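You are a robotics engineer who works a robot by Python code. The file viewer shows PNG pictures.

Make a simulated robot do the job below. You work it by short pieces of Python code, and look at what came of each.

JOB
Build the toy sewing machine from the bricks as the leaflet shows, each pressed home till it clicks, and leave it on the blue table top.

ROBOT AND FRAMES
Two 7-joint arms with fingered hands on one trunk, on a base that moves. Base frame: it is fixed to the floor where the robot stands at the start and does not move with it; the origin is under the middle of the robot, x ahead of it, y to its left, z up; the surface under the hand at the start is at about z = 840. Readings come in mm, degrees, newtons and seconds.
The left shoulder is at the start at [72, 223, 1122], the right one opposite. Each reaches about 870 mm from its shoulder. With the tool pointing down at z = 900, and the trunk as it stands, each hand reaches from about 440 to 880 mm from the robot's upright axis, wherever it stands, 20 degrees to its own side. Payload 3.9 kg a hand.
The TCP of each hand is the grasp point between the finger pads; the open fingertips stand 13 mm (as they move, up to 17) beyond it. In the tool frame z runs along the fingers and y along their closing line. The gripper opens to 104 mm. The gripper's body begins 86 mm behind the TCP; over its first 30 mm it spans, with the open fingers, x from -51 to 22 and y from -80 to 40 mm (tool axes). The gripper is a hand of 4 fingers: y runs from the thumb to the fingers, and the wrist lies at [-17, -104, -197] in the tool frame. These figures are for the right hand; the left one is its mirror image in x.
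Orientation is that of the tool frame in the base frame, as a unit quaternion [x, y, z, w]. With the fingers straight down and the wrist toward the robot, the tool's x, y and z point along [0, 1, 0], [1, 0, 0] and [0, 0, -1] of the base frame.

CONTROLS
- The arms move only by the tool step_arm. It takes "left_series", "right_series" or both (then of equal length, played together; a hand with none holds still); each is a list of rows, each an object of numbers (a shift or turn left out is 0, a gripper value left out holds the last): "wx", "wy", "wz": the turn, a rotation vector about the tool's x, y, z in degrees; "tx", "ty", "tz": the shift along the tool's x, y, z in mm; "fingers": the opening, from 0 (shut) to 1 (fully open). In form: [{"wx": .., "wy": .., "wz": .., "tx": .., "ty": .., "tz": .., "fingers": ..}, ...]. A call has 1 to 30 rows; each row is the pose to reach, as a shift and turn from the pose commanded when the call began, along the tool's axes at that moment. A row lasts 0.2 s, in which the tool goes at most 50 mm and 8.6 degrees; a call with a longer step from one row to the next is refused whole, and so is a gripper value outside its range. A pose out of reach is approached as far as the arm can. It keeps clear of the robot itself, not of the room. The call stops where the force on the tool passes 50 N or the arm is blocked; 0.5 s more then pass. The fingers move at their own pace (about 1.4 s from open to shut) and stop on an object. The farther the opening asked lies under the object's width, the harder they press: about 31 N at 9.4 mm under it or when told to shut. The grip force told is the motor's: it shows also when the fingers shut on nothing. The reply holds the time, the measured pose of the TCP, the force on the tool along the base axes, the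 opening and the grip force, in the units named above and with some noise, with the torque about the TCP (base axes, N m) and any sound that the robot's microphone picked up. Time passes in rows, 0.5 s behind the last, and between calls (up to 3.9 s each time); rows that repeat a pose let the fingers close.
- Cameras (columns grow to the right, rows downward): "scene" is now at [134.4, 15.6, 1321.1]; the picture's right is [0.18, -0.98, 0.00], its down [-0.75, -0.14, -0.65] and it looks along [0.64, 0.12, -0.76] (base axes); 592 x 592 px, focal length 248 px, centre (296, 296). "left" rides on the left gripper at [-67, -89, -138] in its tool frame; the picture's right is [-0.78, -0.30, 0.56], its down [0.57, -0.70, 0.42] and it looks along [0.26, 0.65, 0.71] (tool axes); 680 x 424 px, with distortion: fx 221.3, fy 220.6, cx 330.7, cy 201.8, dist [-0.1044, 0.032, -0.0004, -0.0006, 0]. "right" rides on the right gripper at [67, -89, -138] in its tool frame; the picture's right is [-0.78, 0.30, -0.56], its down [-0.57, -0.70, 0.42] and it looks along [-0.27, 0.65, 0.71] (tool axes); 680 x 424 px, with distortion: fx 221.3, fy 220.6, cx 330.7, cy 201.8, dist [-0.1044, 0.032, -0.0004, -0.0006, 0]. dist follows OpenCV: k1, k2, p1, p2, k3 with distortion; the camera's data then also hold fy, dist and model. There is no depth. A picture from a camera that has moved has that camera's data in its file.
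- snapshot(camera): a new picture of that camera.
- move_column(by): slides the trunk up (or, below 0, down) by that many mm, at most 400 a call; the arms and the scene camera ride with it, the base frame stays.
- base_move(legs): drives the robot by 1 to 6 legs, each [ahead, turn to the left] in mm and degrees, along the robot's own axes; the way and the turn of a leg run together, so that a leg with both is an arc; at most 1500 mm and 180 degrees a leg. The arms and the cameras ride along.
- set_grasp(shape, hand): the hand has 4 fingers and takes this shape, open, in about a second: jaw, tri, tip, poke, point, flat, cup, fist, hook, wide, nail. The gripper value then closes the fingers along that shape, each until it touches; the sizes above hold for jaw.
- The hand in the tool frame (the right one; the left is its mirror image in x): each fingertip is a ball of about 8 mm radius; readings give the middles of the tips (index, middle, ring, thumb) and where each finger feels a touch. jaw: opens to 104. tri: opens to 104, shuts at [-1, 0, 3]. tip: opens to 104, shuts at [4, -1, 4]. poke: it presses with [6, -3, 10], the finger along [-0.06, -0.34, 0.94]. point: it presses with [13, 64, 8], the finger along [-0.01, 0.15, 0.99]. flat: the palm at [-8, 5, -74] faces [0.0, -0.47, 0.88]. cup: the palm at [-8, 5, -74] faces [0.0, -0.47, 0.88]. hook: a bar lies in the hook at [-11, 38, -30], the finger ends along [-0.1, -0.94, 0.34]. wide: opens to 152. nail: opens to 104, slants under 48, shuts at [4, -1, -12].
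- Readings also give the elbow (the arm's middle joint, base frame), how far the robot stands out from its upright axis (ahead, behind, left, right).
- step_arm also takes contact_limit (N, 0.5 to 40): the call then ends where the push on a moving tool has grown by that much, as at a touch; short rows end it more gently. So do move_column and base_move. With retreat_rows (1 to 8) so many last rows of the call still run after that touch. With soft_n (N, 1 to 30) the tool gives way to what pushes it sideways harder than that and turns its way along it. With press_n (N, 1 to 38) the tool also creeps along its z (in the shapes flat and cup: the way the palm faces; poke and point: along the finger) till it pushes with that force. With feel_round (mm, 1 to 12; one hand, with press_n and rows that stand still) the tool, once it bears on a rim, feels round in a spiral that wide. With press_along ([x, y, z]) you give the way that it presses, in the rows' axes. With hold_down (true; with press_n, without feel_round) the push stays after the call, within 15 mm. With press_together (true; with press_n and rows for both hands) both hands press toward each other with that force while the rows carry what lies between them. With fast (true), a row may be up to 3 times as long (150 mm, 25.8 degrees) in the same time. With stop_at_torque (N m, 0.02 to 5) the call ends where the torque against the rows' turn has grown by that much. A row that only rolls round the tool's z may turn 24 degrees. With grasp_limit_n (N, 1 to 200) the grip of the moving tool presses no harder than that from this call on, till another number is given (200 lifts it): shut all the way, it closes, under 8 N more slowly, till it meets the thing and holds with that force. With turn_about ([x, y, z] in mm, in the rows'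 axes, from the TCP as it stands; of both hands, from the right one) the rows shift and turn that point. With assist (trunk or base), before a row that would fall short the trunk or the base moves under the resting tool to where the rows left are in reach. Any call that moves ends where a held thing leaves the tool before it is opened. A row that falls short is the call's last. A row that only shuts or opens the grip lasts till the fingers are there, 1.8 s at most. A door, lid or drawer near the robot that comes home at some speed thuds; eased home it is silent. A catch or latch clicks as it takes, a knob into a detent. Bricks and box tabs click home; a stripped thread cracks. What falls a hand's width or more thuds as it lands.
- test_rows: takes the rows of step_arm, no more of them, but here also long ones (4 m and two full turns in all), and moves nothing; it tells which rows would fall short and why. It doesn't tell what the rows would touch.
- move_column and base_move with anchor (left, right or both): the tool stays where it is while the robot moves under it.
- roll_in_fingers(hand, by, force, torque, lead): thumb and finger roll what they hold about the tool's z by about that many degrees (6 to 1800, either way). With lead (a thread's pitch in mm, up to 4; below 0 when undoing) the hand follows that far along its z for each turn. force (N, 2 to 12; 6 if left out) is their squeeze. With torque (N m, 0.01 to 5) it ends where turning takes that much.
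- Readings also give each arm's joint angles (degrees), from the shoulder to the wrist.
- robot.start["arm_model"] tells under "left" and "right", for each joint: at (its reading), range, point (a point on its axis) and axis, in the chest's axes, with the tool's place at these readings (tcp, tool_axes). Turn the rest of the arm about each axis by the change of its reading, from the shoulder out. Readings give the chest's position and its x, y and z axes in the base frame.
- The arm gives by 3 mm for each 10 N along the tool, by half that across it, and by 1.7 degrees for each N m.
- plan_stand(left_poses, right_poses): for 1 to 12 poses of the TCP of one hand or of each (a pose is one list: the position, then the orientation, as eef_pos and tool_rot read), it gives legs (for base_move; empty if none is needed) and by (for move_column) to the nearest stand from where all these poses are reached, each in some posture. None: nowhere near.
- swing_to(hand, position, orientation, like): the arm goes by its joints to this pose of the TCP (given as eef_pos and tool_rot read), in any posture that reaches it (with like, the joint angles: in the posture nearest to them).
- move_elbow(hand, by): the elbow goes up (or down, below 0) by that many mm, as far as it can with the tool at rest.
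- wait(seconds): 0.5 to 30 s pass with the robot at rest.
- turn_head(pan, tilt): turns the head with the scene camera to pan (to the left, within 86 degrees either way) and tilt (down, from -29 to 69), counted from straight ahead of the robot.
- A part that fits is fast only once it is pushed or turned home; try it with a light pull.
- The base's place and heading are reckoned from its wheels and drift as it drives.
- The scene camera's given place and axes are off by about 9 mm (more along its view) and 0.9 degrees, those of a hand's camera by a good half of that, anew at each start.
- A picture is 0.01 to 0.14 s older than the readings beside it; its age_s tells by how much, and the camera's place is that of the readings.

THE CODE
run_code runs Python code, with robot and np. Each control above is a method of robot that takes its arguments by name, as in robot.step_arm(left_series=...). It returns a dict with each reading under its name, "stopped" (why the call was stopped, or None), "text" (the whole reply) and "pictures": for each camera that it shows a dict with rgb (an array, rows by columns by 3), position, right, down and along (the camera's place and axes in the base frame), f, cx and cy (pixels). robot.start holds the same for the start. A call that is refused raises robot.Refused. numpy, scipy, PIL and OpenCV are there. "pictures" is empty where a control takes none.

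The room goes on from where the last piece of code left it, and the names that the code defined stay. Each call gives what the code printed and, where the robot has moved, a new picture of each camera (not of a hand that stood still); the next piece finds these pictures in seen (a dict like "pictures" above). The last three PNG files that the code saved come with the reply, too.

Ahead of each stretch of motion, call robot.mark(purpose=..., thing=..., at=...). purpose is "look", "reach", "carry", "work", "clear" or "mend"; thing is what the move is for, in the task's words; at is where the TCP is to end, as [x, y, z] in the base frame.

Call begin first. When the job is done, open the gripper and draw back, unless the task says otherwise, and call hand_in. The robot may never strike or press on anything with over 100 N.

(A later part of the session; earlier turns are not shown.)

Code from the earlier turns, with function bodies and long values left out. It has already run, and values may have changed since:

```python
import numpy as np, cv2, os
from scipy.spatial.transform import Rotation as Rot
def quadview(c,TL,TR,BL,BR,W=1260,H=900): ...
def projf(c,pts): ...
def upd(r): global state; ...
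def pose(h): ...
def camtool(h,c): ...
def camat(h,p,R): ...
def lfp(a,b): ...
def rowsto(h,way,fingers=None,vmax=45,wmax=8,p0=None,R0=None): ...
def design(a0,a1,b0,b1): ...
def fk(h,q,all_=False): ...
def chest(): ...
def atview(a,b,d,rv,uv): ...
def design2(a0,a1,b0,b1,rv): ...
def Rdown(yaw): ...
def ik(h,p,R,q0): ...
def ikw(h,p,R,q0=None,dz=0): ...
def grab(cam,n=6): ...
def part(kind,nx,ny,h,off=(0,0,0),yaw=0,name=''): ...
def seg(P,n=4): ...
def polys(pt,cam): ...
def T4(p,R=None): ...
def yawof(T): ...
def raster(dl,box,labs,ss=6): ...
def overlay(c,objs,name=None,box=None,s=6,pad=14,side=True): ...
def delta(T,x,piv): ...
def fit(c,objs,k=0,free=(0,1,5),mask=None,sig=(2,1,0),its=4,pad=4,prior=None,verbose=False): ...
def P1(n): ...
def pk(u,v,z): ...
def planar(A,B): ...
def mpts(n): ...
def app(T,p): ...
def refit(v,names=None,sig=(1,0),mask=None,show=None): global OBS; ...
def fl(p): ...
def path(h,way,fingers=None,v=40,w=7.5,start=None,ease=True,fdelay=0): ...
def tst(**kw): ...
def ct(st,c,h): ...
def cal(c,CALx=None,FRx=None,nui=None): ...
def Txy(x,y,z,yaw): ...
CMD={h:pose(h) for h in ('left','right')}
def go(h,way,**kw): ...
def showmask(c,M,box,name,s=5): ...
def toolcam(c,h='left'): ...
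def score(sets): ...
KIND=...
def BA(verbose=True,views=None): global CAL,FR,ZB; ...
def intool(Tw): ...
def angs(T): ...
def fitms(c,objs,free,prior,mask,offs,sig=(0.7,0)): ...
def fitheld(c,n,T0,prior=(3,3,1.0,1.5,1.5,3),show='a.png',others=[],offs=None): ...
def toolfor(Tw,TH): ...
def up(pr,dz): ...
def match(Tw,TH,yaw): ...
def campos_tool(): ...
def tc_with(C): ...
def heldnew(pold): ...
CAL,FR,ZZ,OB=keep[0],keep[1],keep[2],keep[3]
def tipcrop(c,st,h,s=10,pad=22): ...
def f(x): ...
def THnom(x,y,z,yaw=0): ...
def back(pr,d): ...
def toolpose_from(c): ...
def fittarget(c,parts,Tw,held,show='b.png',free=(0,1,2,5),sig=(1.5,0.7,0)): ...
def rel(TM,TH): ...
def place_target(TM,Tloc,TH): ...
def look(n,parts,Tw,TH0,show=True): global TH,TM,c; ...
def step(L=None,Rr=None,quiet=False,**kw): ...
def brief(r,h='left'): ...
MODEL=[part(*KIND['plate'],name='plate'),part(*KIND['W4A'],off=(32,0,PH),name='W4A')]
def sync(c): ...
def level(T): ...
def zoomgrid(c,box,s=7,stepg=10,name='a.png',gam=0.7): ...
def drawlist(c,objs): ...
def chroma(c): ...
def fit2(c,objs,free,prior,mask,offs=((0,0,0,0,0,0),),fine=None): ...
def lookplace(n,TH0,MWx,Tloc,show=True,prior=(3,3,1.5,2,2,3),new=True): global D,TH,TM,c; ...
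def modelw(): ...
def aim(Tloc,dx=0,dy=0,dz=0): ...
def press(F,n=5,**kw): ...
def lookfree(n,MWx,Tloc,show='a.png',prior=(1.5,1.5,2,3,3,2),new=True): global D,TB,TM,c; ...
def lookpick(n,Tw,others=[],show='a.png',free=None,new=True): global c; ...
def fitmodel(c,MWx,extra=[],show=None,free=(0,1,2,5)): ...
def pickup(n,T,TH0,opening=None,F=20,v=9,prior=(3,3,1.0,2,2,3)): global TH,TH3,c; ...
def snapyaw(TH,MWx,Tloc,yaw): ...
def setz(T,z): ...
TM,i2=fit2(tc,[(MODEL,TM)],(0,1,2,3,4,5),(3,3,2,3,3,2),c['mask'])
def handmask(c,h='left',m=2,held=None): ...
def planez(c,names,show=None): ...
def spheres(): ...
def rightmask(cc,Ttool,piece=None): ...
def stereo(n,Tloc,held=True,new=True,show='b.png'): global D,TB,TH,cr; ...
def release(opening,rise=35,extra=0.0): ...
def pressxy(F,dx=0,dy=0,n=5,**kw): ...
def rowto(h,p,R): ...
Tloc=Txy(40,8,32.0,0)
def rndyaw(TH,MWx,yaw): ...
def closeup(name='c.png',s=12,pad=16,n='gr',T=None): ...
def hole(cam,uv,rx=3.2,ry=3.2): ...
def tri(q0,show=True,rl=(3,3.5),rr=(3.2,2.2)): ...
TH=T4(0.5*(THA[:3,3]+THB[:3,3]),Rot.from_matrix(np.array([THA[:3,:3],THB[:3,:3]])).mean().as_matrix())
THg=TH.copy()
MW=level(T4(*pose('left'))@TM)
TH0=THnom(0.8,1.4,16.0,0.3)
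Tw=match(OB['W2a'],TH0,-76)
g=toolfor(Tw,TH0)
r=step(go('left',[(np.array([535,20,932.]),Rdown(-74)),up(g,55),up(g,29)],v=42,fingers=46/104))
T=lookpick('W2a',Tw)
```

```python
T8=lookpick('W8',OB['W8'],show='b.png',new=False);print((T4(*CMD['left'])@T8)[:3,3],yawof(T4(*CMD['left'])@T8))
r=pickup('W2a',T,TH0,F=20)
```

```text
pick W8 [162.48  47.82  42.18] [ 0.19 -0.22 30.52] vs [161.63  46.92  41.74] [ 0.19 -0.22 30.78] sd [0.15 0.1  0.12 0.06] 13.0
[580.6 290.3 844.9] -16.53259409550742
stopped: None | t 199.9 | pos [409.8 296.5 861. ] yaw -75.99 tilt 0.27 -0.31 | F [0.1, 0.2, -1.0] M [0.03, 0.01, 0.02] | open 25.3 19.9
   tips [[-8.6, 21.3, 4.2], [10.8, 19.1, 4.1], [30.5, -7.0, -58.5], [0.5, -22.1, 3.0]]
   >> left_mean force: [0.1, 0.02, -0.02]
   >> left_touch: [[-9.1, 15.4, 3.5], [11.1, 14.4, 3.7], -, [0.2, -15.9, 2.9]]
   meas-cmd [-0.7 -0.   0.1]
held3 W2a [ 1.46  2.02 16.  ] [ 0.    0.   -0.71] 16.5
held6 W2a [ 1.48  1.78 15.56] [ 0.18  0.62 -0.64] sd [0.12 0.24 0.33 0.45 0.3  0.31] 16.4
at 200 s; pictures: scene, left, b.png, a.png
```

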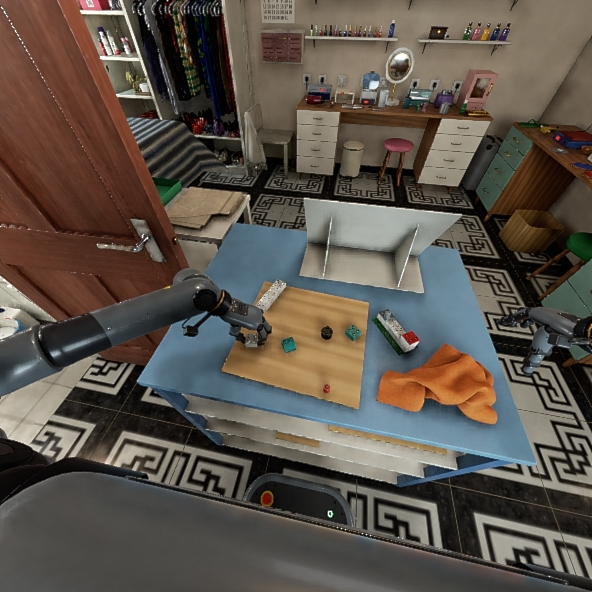

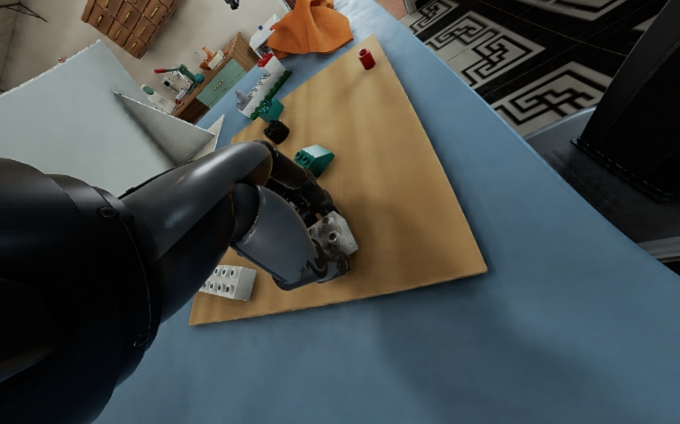

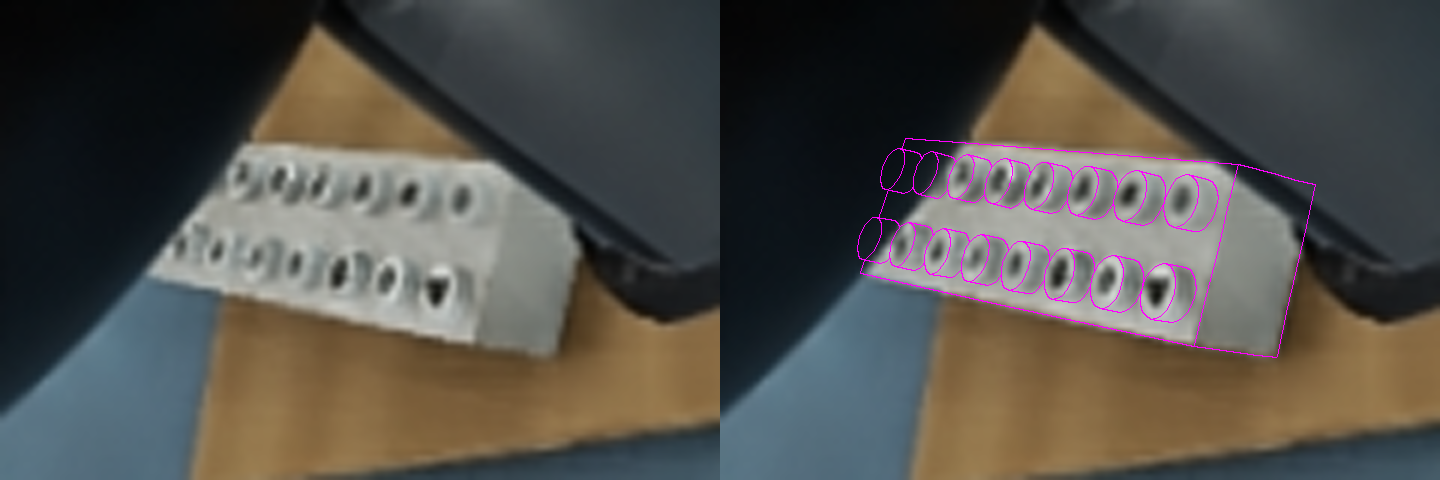

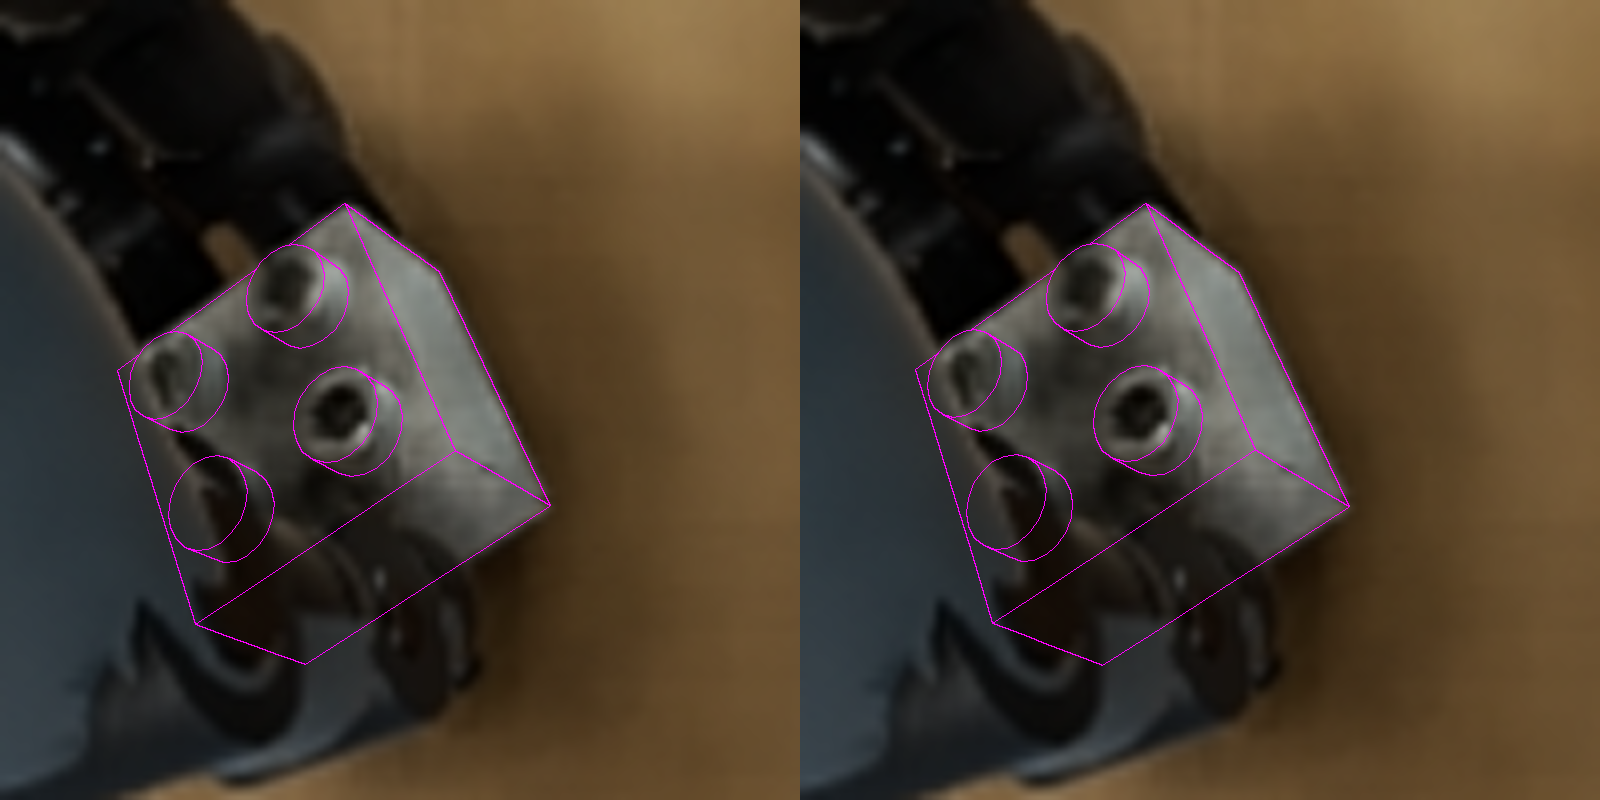

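```python
OB['W8']=level(T4(*pose('left'))@np.eye(4)@np.eye(4)) if False else T4(np.array([580.3,290.5,845.4]),Rot.from_euler('z',-16.5,degrees=True).as_matrix())
Tloc=Txy(-48,0,51.2,0)
TH=TH.copy();TH[:3,3]-=np.array([0.4,0.5,0.7]);TH=snapyaw(TH,MW,Tloc,-54)
g=toolfor(MW@Tloc,TH);print(g[0])
robot.mark(purpose='carry',thing='white 2x2 brick',at=fl(g[0]))
p0,R0=CMD['left']
r=step(go('left',[(p0+[0,0,14],R0),(p0+[4,-22,45],R0),(g[0]+[-10,50,33],g[1]),up(g,24),up(g,9)],v=42))
D=lookplace('W2a',TH,MW,Tloc,prior=(2,2,1.5,3,3,2)); D=stereo('W2a',Tloc)
```

```text
[ 493.6 -119.4  904.5]
stopped: None | t 203.0 | pos [ 491.5 -121.6  912.7] yaw -54.72 tilt -0.32 0.26 | F [-0.3, 0.1, 0.4] M [-0.04, 0.02, 0.03] | open 24.9 19.8
   tips [[-8.8, 19.9, 4.2], [10.8, 19.1, 4.1], [29.7, -3.5, -63.9], [0.5, -22.1, 3.0]]
   >> left_touch: [[-9.2, 15.5, 4.2], [12.0, 15.1, 4.1], -, [-0.1, -15.7, 3.1]]
   meas-cmd [-2.1 -2.2 -0.8]
held [ 1.44  1.02 15.28] [-0.84  1.03 -0.91] sd [0.08 0.13 0.19 0.26 0.21 0.19] 19.0
model [53.81 -0.27 74.64] [ 0.26  0.31 -0.49] coarse [54.3   0.25 76.1 ] -0.38 guess [51.4  -1.01 74.16] -0.71 sd [0.05 0.04 0.08 0.03] 14.7
OFFSET [-4.05 -0.57  8.45] yaw,pitch,roll [ 0.42 -0.71 -1.1 ]
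left  [-4.05 -0.57  8.45] [ 0.42 -0.71 -1.1 ]
right [-3.87 -0.09  7.07] [0.42 0.07 0.15]
BOTH  [-4.2  -0.51  7.98] [ 0.42 -0.32 -0.48]
rms 13.4 21.6 right model [537.2  -91.95 837.83] 35.58
at 203 s; pictures: scene, left, a.png, b.png
```

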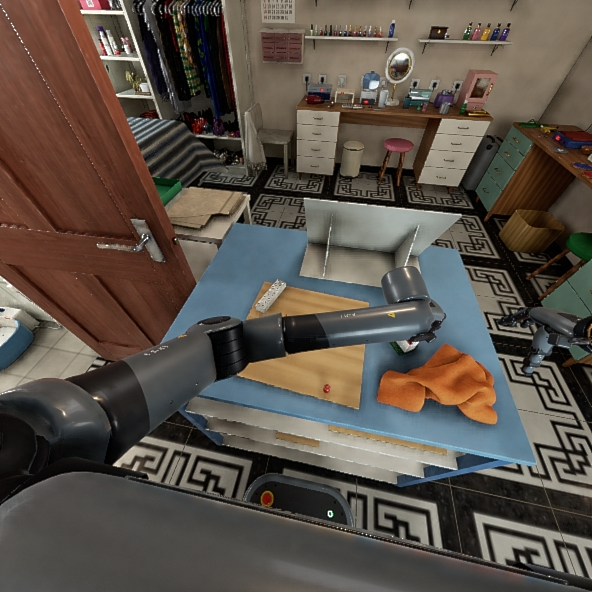

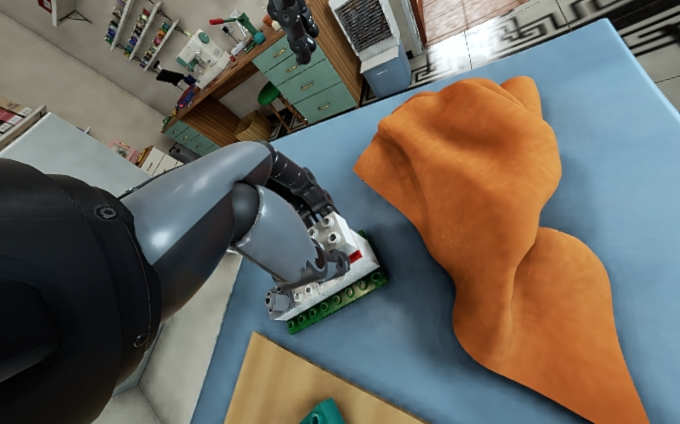

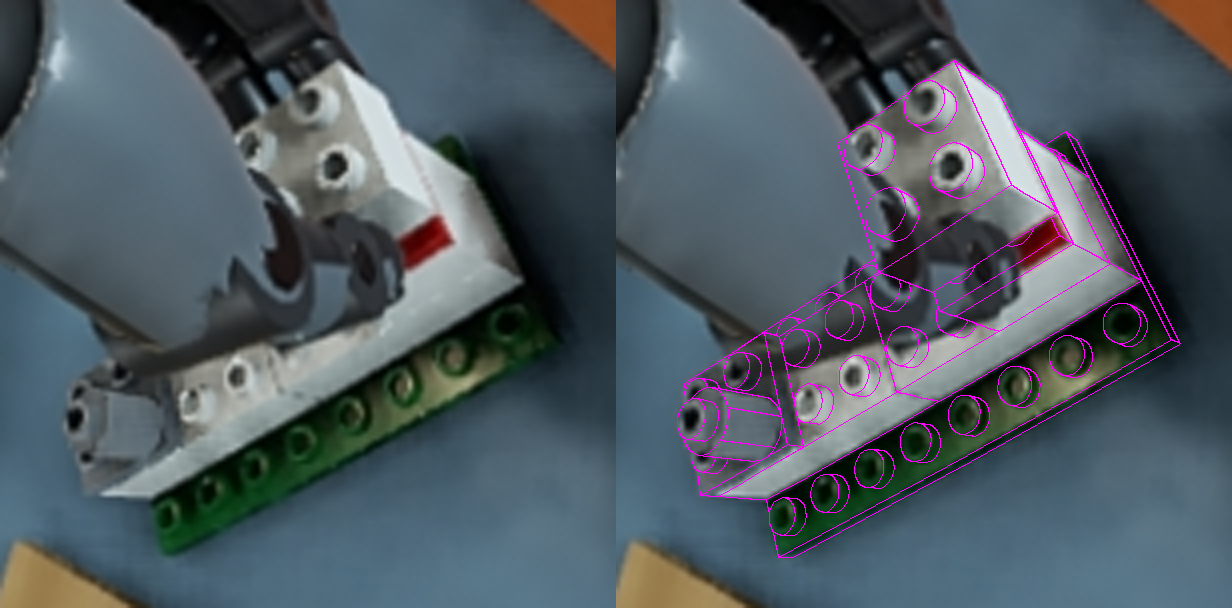

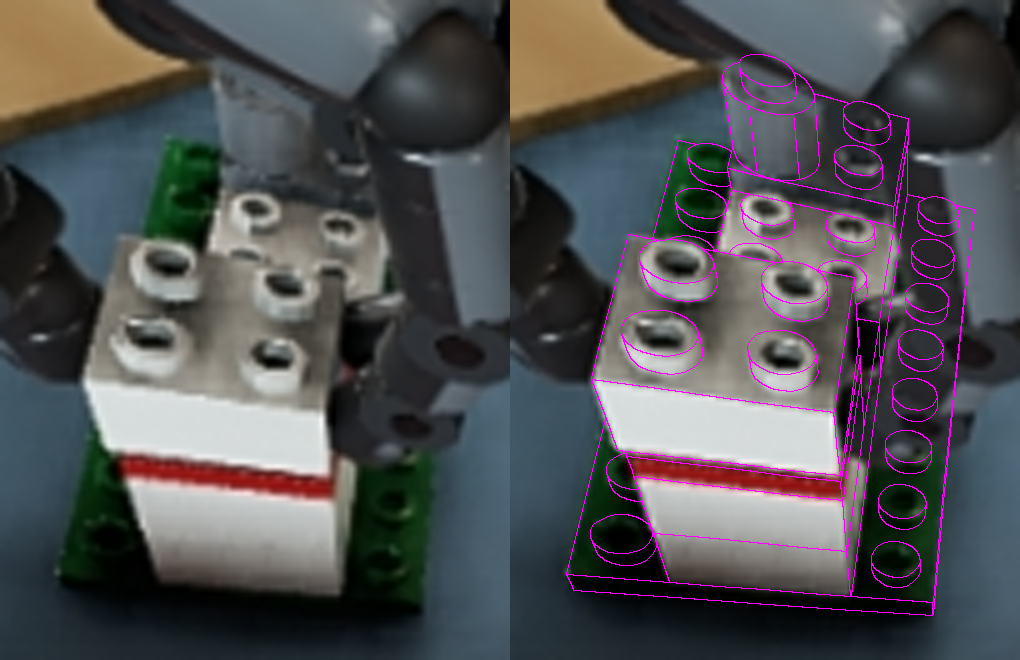

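```python
MW=modelw();print(MW[:3,3],yawof(MW))
g=aim(Tloc,0.1,0,5.8)
r=step(go('left',[g],v=3,w=2.5))
D=lookplace('W2a',TH,MW,Tloc,prior=(2,2,1.5,3,3,2)); D=stereo('W2a',Tloc)
```

```text
[536.3 -91.  837.9] 35.78894696226965
stopped: None | t 203.7 | pos [ 496.  -119.2  910.4] yaw -55.20 tilt -0.48 -0.39 | F [0.3, 0.1, -0.7] M [-0.04, -0.01, -0.01] | open 24.9 20.0
   tips [[-8.8, 19.9, 4.2], [10.8, 19.1, 4.1], [29.7, -3.5, -63.9], [0.5, -22.1, 3.0]]
   >> left_touch: [[-9.4, 15.4, 3.8], [11.4, 15.5, 4.8], -, [-0.6, -16.0, 2.7]]
   meas-cmd [-0.  -0.3 -0.3]
held [ 1.71  1.45 15.73] [-0.9   1.02 -0.27] sd [0.07 0.15 0.2  0.31 0.22 0.2 ] 21.4
model [49.86  0.91 72.01] [-0.41  0.53 -0.99] coarse [50.35  1.28 73.37] -1.0 guess [49.91  0.72 71.71] -1.0 sd [0.05 0.04 0.08 0.03] 16.6
OFFSET [ 0.38 -0.11  5.51] yaw,pitch,roll [-0.72 -0.49 -0.49]
left  [ 0.38 -0.11  5.51] [-0.72 -0.49 -0.49]
right [0.82 0.88 3.73] [-0.37  0.61  0.61]
BOTH  [-0.01  0.26  5.36] [-0.55  0.06  0.06]
rms 14.6 19.9 right model [537.73 -90.93 837.29] 35.64
at 204 s; pictures: scene, left, a.png, b.png
```

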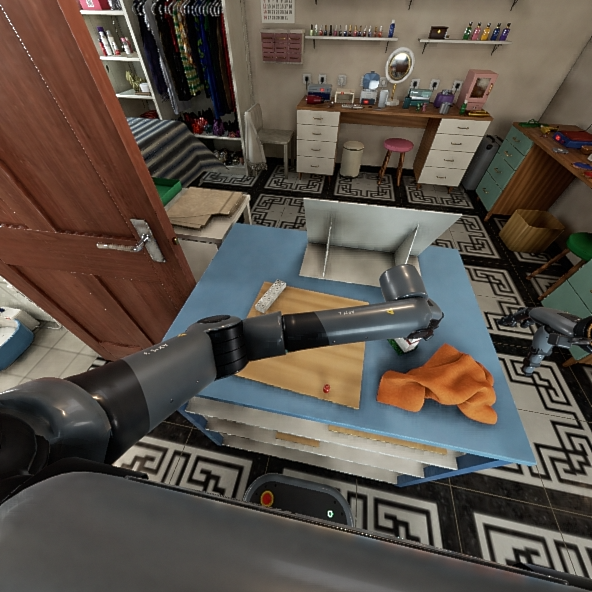

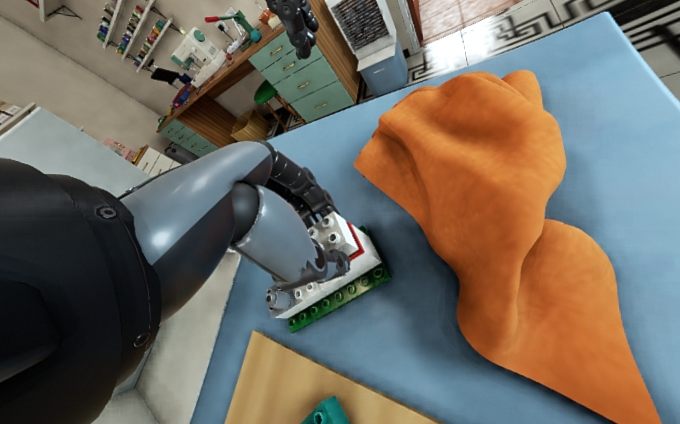

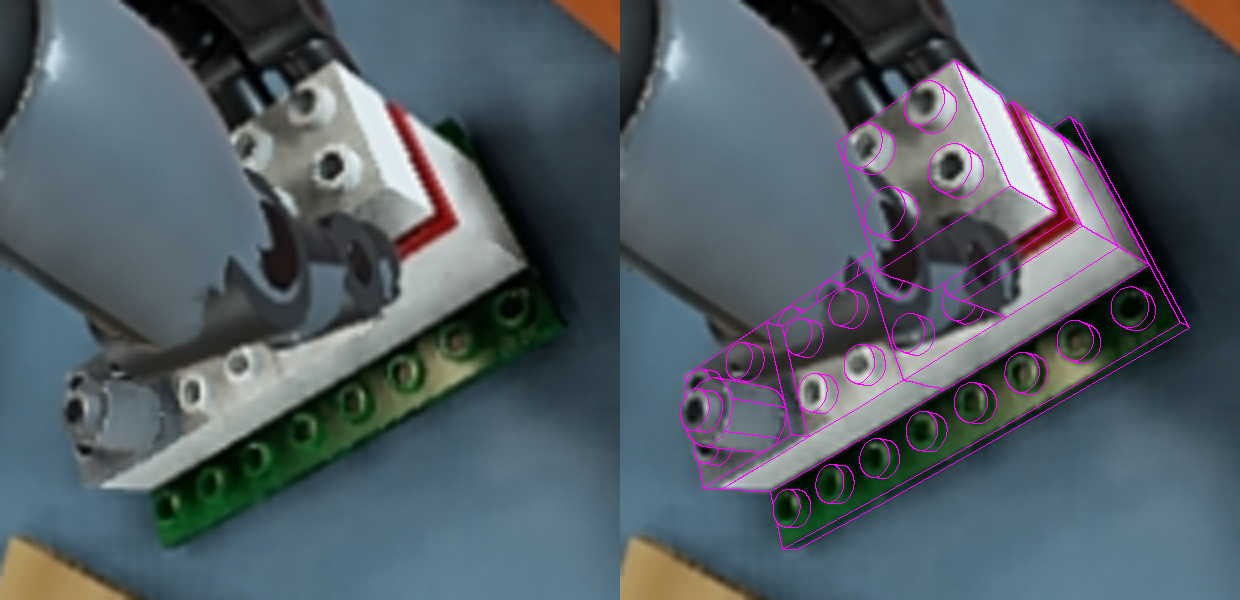

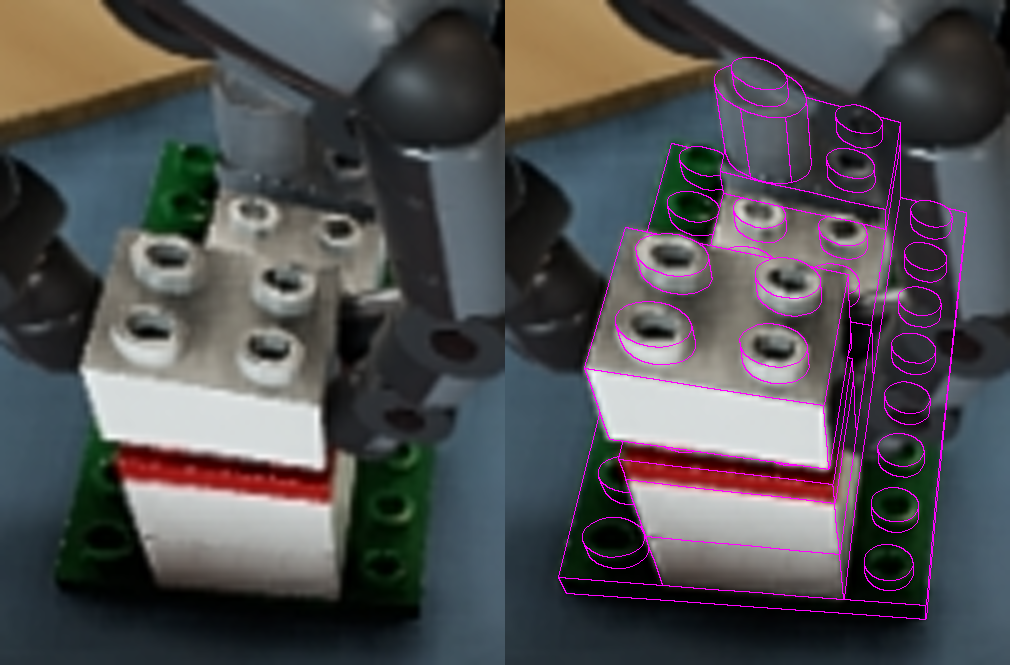

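```python
robot.mark(purpose='work',thing='white 2x2 brick',at=fl(pose('left')[0]-[0,0,5.4]))
THg=TH.copy()
r=pressxy(22,0.2,0.0,6)
D=lookplace('W2a',TH,MW,Tloc,prior=(2,2,1.5,3,3,2)); D=stereo('W2a',Tloc)
```

```text
stopped: None | t 205.1 | pos [ 496.  -118.5  907.2] yaw -55.08 tilt -0.42 0.59 | F [1.6, 3.0, 21.5] M [0.08, 0.05, 0.05] | open 25.0 20.5
   tips [[-8.8, 19.9, 4.2], [11.3, 20.0, 3.1], [29.7, -3.5, -63.9], [0.5, -22.1, 3.0]]
   >> left_mean force: [0.13, 3.3, 17.05]
   >> left_touch: [[-8.7, 14.8, 3.6], [11.6, 14.6, 3.3], -, [0.8, -16.4, 2.5]]
   meas-cmd [ 0.1  0.3 11.6]
held [ 2.23  1.31 15.03] [-0.28  0.78  0.01] sd [0.08 0.13 0.18 0.35 0.19 0.19] 19.4
model [49.57  0.03 68.54] [ 0.49  0.44 -1.06] coarse [50.43  0.69 70.6 ] -0.91 guess [49.98 -0.3  69.22] -0.98 sd [0.05 0.04 0.08 0.03] 15.3
OFFSET [1.06 0.05 2.68] yaw,pitch,roll [-1.06 -0.34 -0.78]
left  [1.06 0.05 2.68] [-1.06 -0.34 -0.78]
right [1.52 1.35 1.5 ] [-0.17  0.13 -0.22]
BOTH  [0.51 0.8  3.18] [-0.62 -0.11 -0.5 ]
rms 16.5 21.4 right model [535.04 -91.54 837.48] 35.66
at 205 s; pictures: scene, left, a.png, b.png
```

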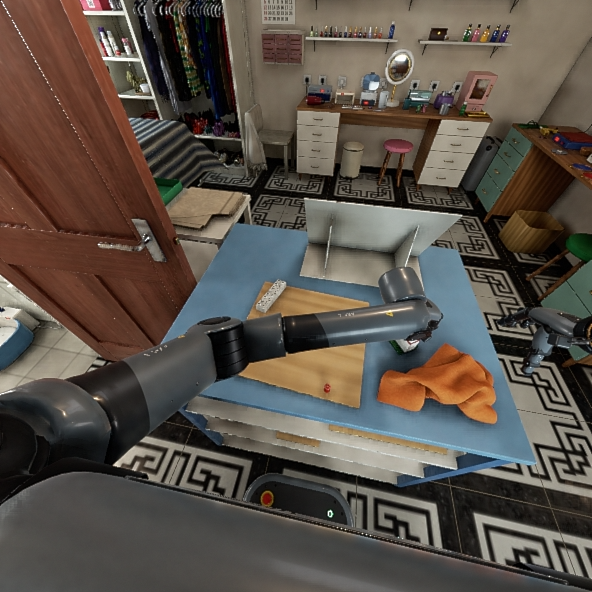

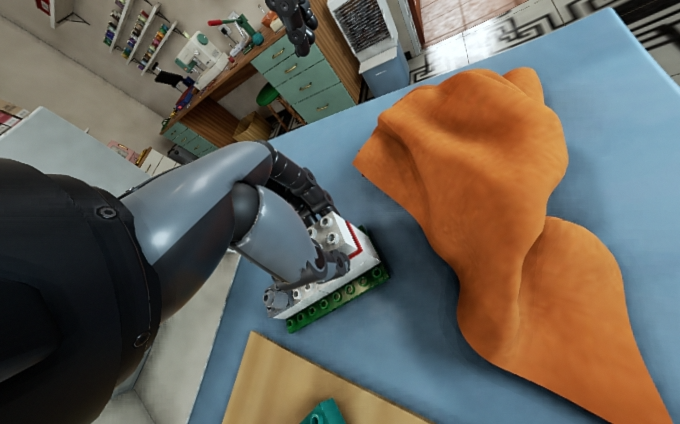

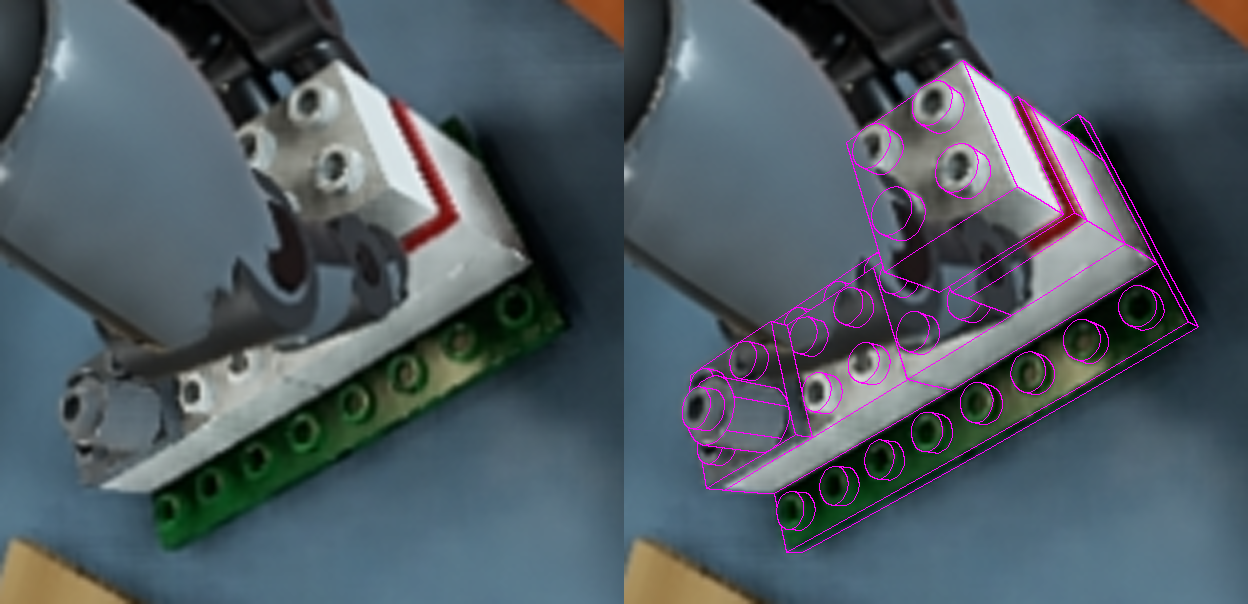

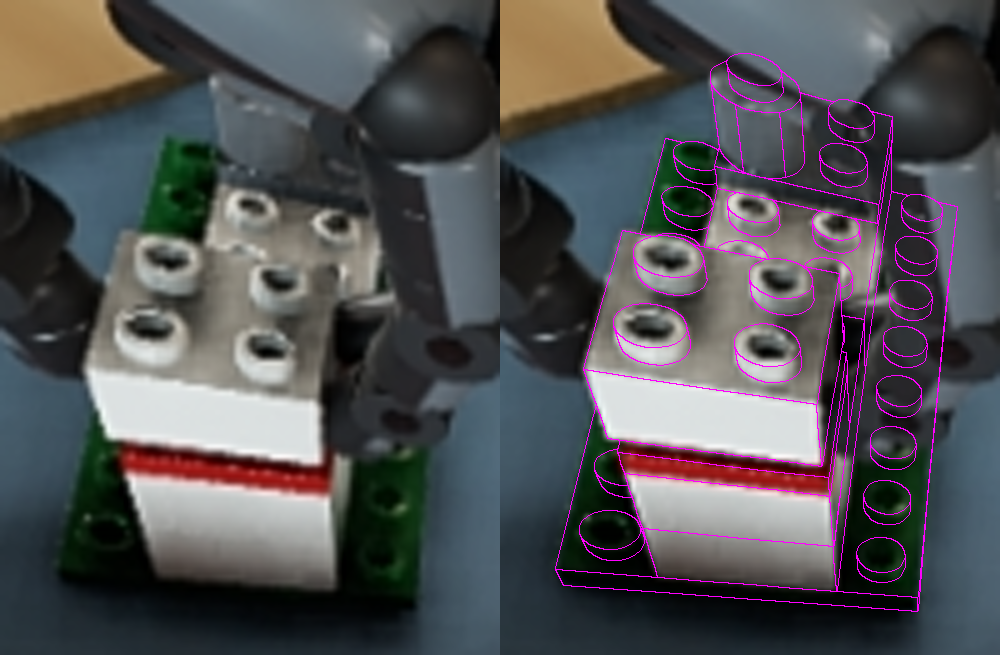

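```python
robot.mark(purpose='mend',thing='white 2x2 brick',at=fl(pose('left')[0]-[0,0,0.5]))
r=pressxy(3,-0.4,-0.5,5)
D=lookplace('W2a',TH,MW,Tloc,prior=(2,2,1.5,3,3,2)); D=stereo('W2a',Tloc)
```

```text
stopped: None | t 206.4 | pos [ 494.1 -118.9  908. ] yaw -55.31 tilt -0.55 -0.17 | F [0.5, 0.5, 1.7] M [-0.01, 0.0, 0.0] | open 24.6 20.1
   tips [[-8.8, 19.9, 4.2], [11.3, 20.0, 3.1], [29.7, -3.5, -63.9], [0.5, -22.1, 3.0]]
   >> left_mean force: [0.18, 1.86, 5.74]
   >> left_touch: [[-9.2, 15.1, 3.9], [10.9, 15.1, 3.4], -, [-0.5, -17.6, 3.2]]
   meas-cmd [-1.8  0.5  0.9]
held [ 1.92  1.34 15.89] [-1.32 -0.11  0.2 ] sd [0.07 0.11 0.17 0.32 0.19 0.18] 20.1
model [49.68  0.72 69.79] [-0.17  0.56 -1.05] coarse [50.36  1.41 71.8 ] -0.89 guess [50.61  0.82 70.29] -1.14 sd [0.04 0.04 0.08 0.03] 15.9
OFFSET [0.77 0.09 3.16] yaw,pitch,roll [-1.25  0.67 -1.16]
left  [0.77 0.09 3.16] [-1.25  0.67 -1.16]
right [0.67 1.17 2.89] [-0.24  0.43 -0.45]
BOTH  [0.31 0.8  3.67] [-0.75  0.55 -0.8 ]
rms 15.0 20.5 right model [536.48 -92.59 836.64] 35.64
at 206 s; pictures: scene, a.png, b.png
```

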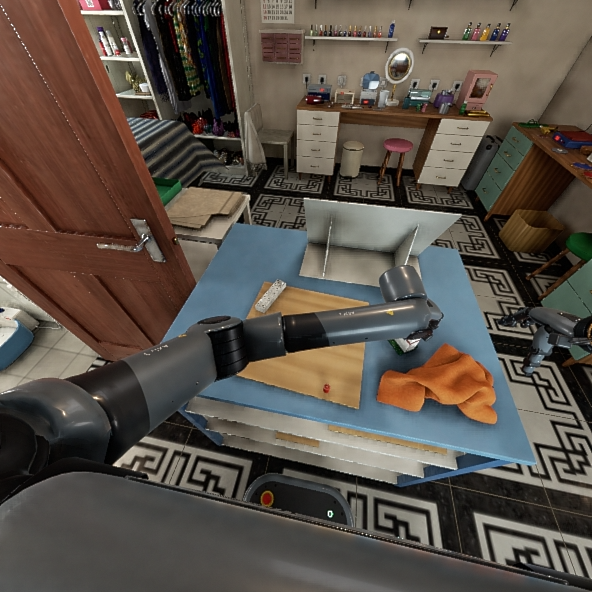

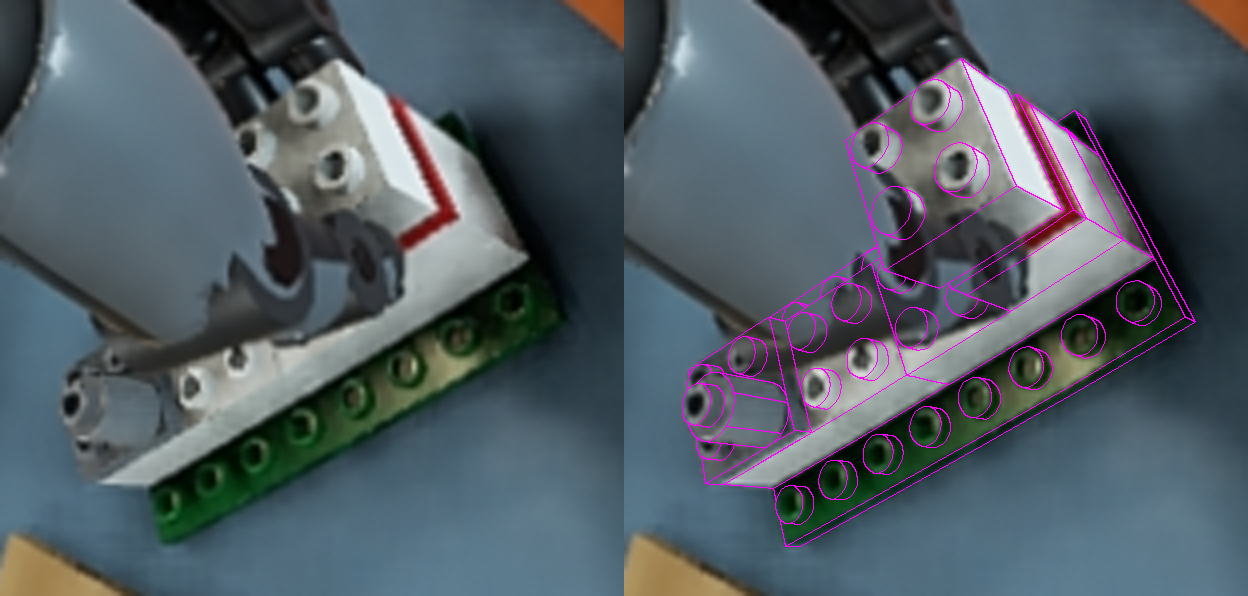

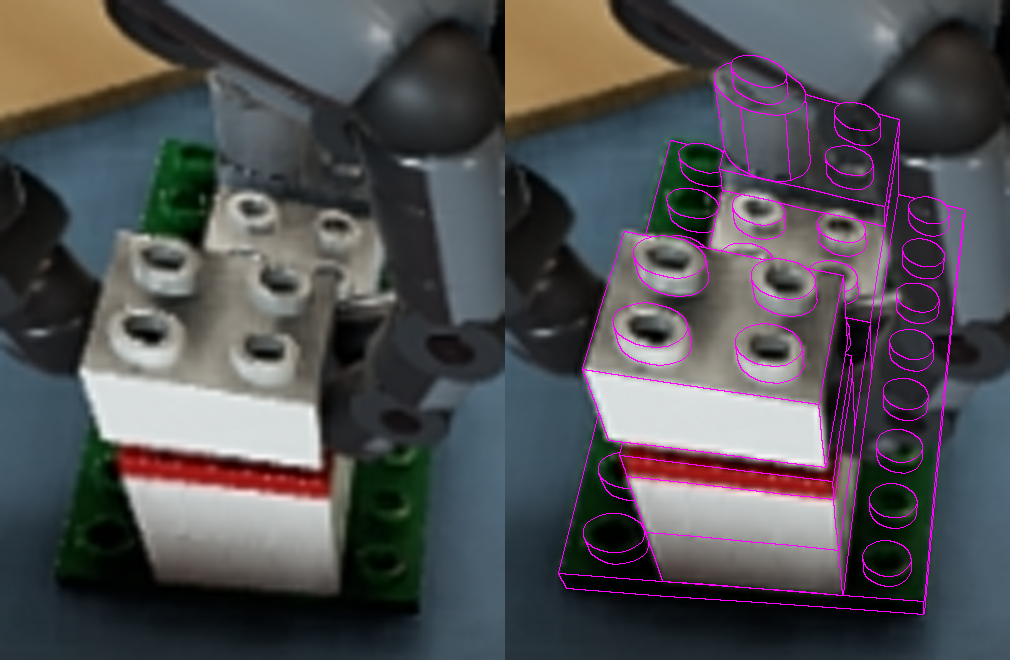

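```python
R=CMD['left'][1];d=R.inv().apply(MW[:3,:3]@[-0.2,-1.0,0]+[0,0,2.4]);d1=R.inv().apply([0,0,2.4])
r=step([dict(tx=float(d1[0]),ty=float(d1[1]),tz=float(d1[2])),dict(tx=float(d[0]),ty=float(d[1]),tz=float(d[2]),wz=-0.6)])
D=lookplace('W2a',TH,MW,Tloc,prior=(2,2,1.5,3,3,2)); D=stereo('W2a',Tloc)
```

```text
stopped: None | t 207.1 | pos [ 494.7 -119.5  909.3] yaw -54.83 tilt -0.66 -0.21 | F [0.0, 0.4, 0.5] M [0.02, 0.0, 0.01] | open 24.0 19.9
   tips [[-8.8, 19.9, 4.2], [10.9, 20.8, 4.5], [29.7, -3.5, -63.9], [0.5, -22.1, 3.0]]
   >> left_touch: [[-9.2, 14.1, 3.3], [10.9, 14.7, 4.6], -, [-0.3, -17.2, 2.6]]
   meas-cmd [-0.6  0.3 -1.8]
held [ 1.88  1.49 16.23] [-0.54 -0.07 -0.08] sd [0.09 0.12 0.19 0.29 0.19 0.19] 20.9
model [50.24  0.27 71.24] [-0.25  0.64 -0.6 ] coarse [50.59  0.56 72.36] -0.57 guess [51.16  0.16 71.09] -0.61 sd [0.05 0.04 0.09 0.03] 15.8
OFFSET [ 0.24 -0.96  4.34] yaw,pitch,roll [-0.52  0.71 -0.29]
left  [ 0.24 -0.96  4.34] [-0.52  0.71 -0.29]
right [-0.01 -0.16  3.68] [0.18 0.78 0.48]
BOTH  [-0.15 -0.52  4.38] [-0.17  0.75  0.09]
rms 16.1 21.0 right model [537.14 -91.01 837.98] 35.69
at 207 s; pictures: scene, a.png, b.png
```

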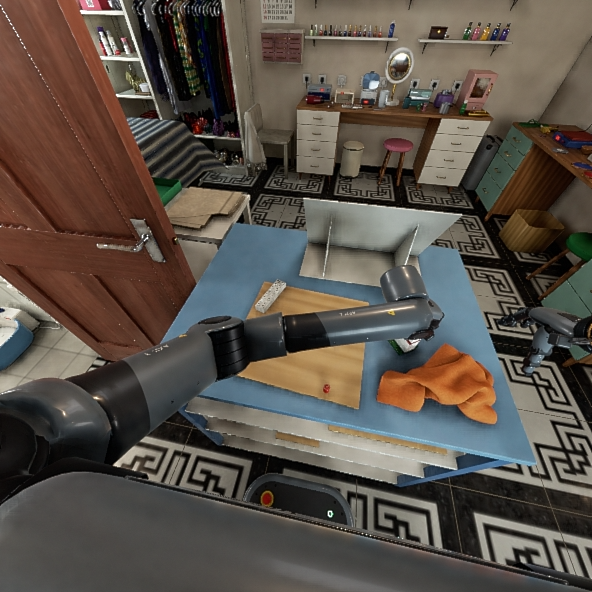

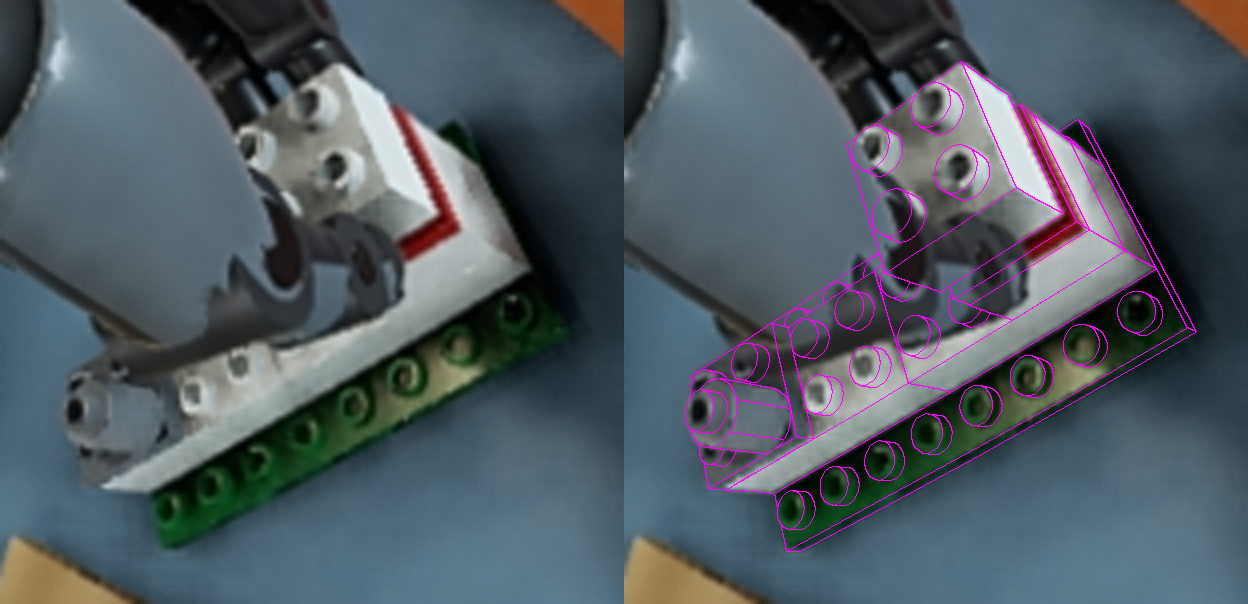

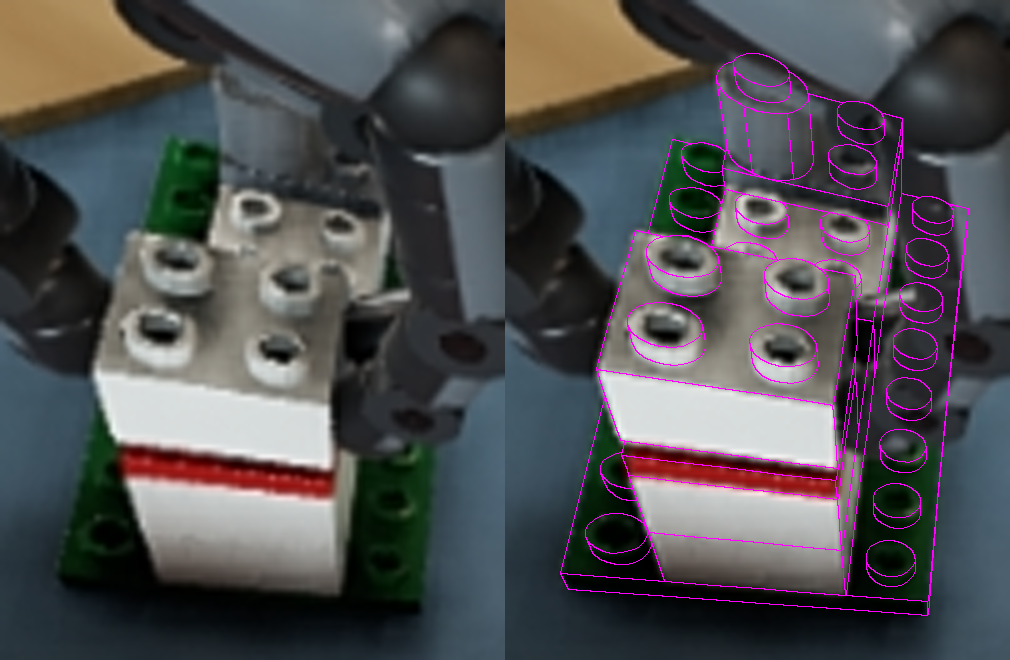

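```python
robot.mark(purpose='work',thing='white 2x2 brick',at=fl(pose('left')[0]-[0,0,4.4]))
r=pressxy(5,0.0,0.1,4)
D=lookplace('W2a',TH,MW,Tloc,prior=(2,2,1.5,3,3,2)); D=stereo('W2a',Tloc)
if np.hypot(D[0,3],D[1,3])<0.5:
    r=pressxy(22,0,0,6)
    D=lookplace('W2a',TH,MW,Tloc,prior=(2,2,1.5,3,3,2)); D=stereo('W2a',Tloc)
```

```text
stopped: None | t 208.1 | pos [ 495.2 -117.3  908. ] yaw -54.72 tilt -0.47 -0.03 | F [-0.5, 1.3, 4.3] M [0.01, 0.03, 0.0] | open 24.0 19.4
   tips [[-8.8, 19.9, 4.2], [10.9, 20.8, 4.5], [29.7, -3.5, -63.9], [0.5, -22.1, 3.0]]
   >> left_mean force: [0.02, 0.92, 3.76]
   >> left_touch: [[-8.7, 15.0, 4.5], [12.1, 15.1, 4.5], -, [-0.3, -16.4, 3.1]]
   meas-cmd [0.  2.7 2.3]
held [ 1.98  1.34 15.76] [-0.28  0.66  0.18] sd [0.09 0.16 0.22 0.32 0.2  0.17] 18.9
model [50.08  0.22 68.99] [-0.09  0.52 -0.38] coarse [50.8   1.01 71.24] -0.1 guess [49.97  1.6  68.95] -0.49 sd [0.04 0.04 0.08 0.03] 15.5
OFFSET [ 0.37 -0.89  2.46] yaw,pitch,roll [-0.56 -0.14 -0.19]
left  [ 0.37 -0.89  2.46] [-0.56 -0.14 -0.19]
right [0.09 0.07 2.12] [0.33 0.58 0.35]
BOTH  [-0.17 -0.27  2.91] [-0.12  0.22  0.08]
rms 15.5 20.7 right model [537.42 -90.6  837.55] 35.57
stopped: None | t 209.5 | pos [ 495.7 -119.5  903.6] yaw -54.72 tilt -0.39 0.48 | F [-0.2, 2.6, 22.9] M [0.08, -0.01, 0.03] | open 24.6 20.3
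   tips [[-8.8, 19.9, 4.2], [10.7, 19.9, 2.5], [29.7, -3.5, -63.9], [1.0, -22.2, 2.7]]
   >> left_mean force: [-0.58, 2.55, 15.16]
   >> left_touch: [[-8.6, 15.3, 4.1], [11.7, 14.9, 2.5], -, [1.1, -16.9, 3.4]]
   >> heard: click
   meas-cmd [ 0.5  0.5 12.4]
held [ 3.04  2.49 16.25] [-0.5   0.84  0.69] sd [0.11 0.22 0.25 0.4  0.27 0.23] 19.9
model [50.14 -0.54 64.67] [ 0.42  0.37 -0.46] coarse [50.1  -0.32 65.71] -0.22 guess [50.25 -0.77 64.46] -0.5 sd [0.05 0.04 0.08 0.03] 15.2
OFFSET [ 1.19 -2.29 -2.45] yaw,pitch,roll [-1.14 -0.48 -0.93]
left  [ 1.19 -2.29 -2.45] [-1.14 -0.48 -0.93]
right [ 1.77  0.54 -3.8 ] [-0.14  1.8   0.24]
BOTH  [-0.14 -0.46 -0.72] [-0.65  0.66 -0.35]
rms 22.4 21.3 right model [536.69 -91.03 836.39] 35.61
at 210 s; pictures: scene, left, a.png, b.png
```

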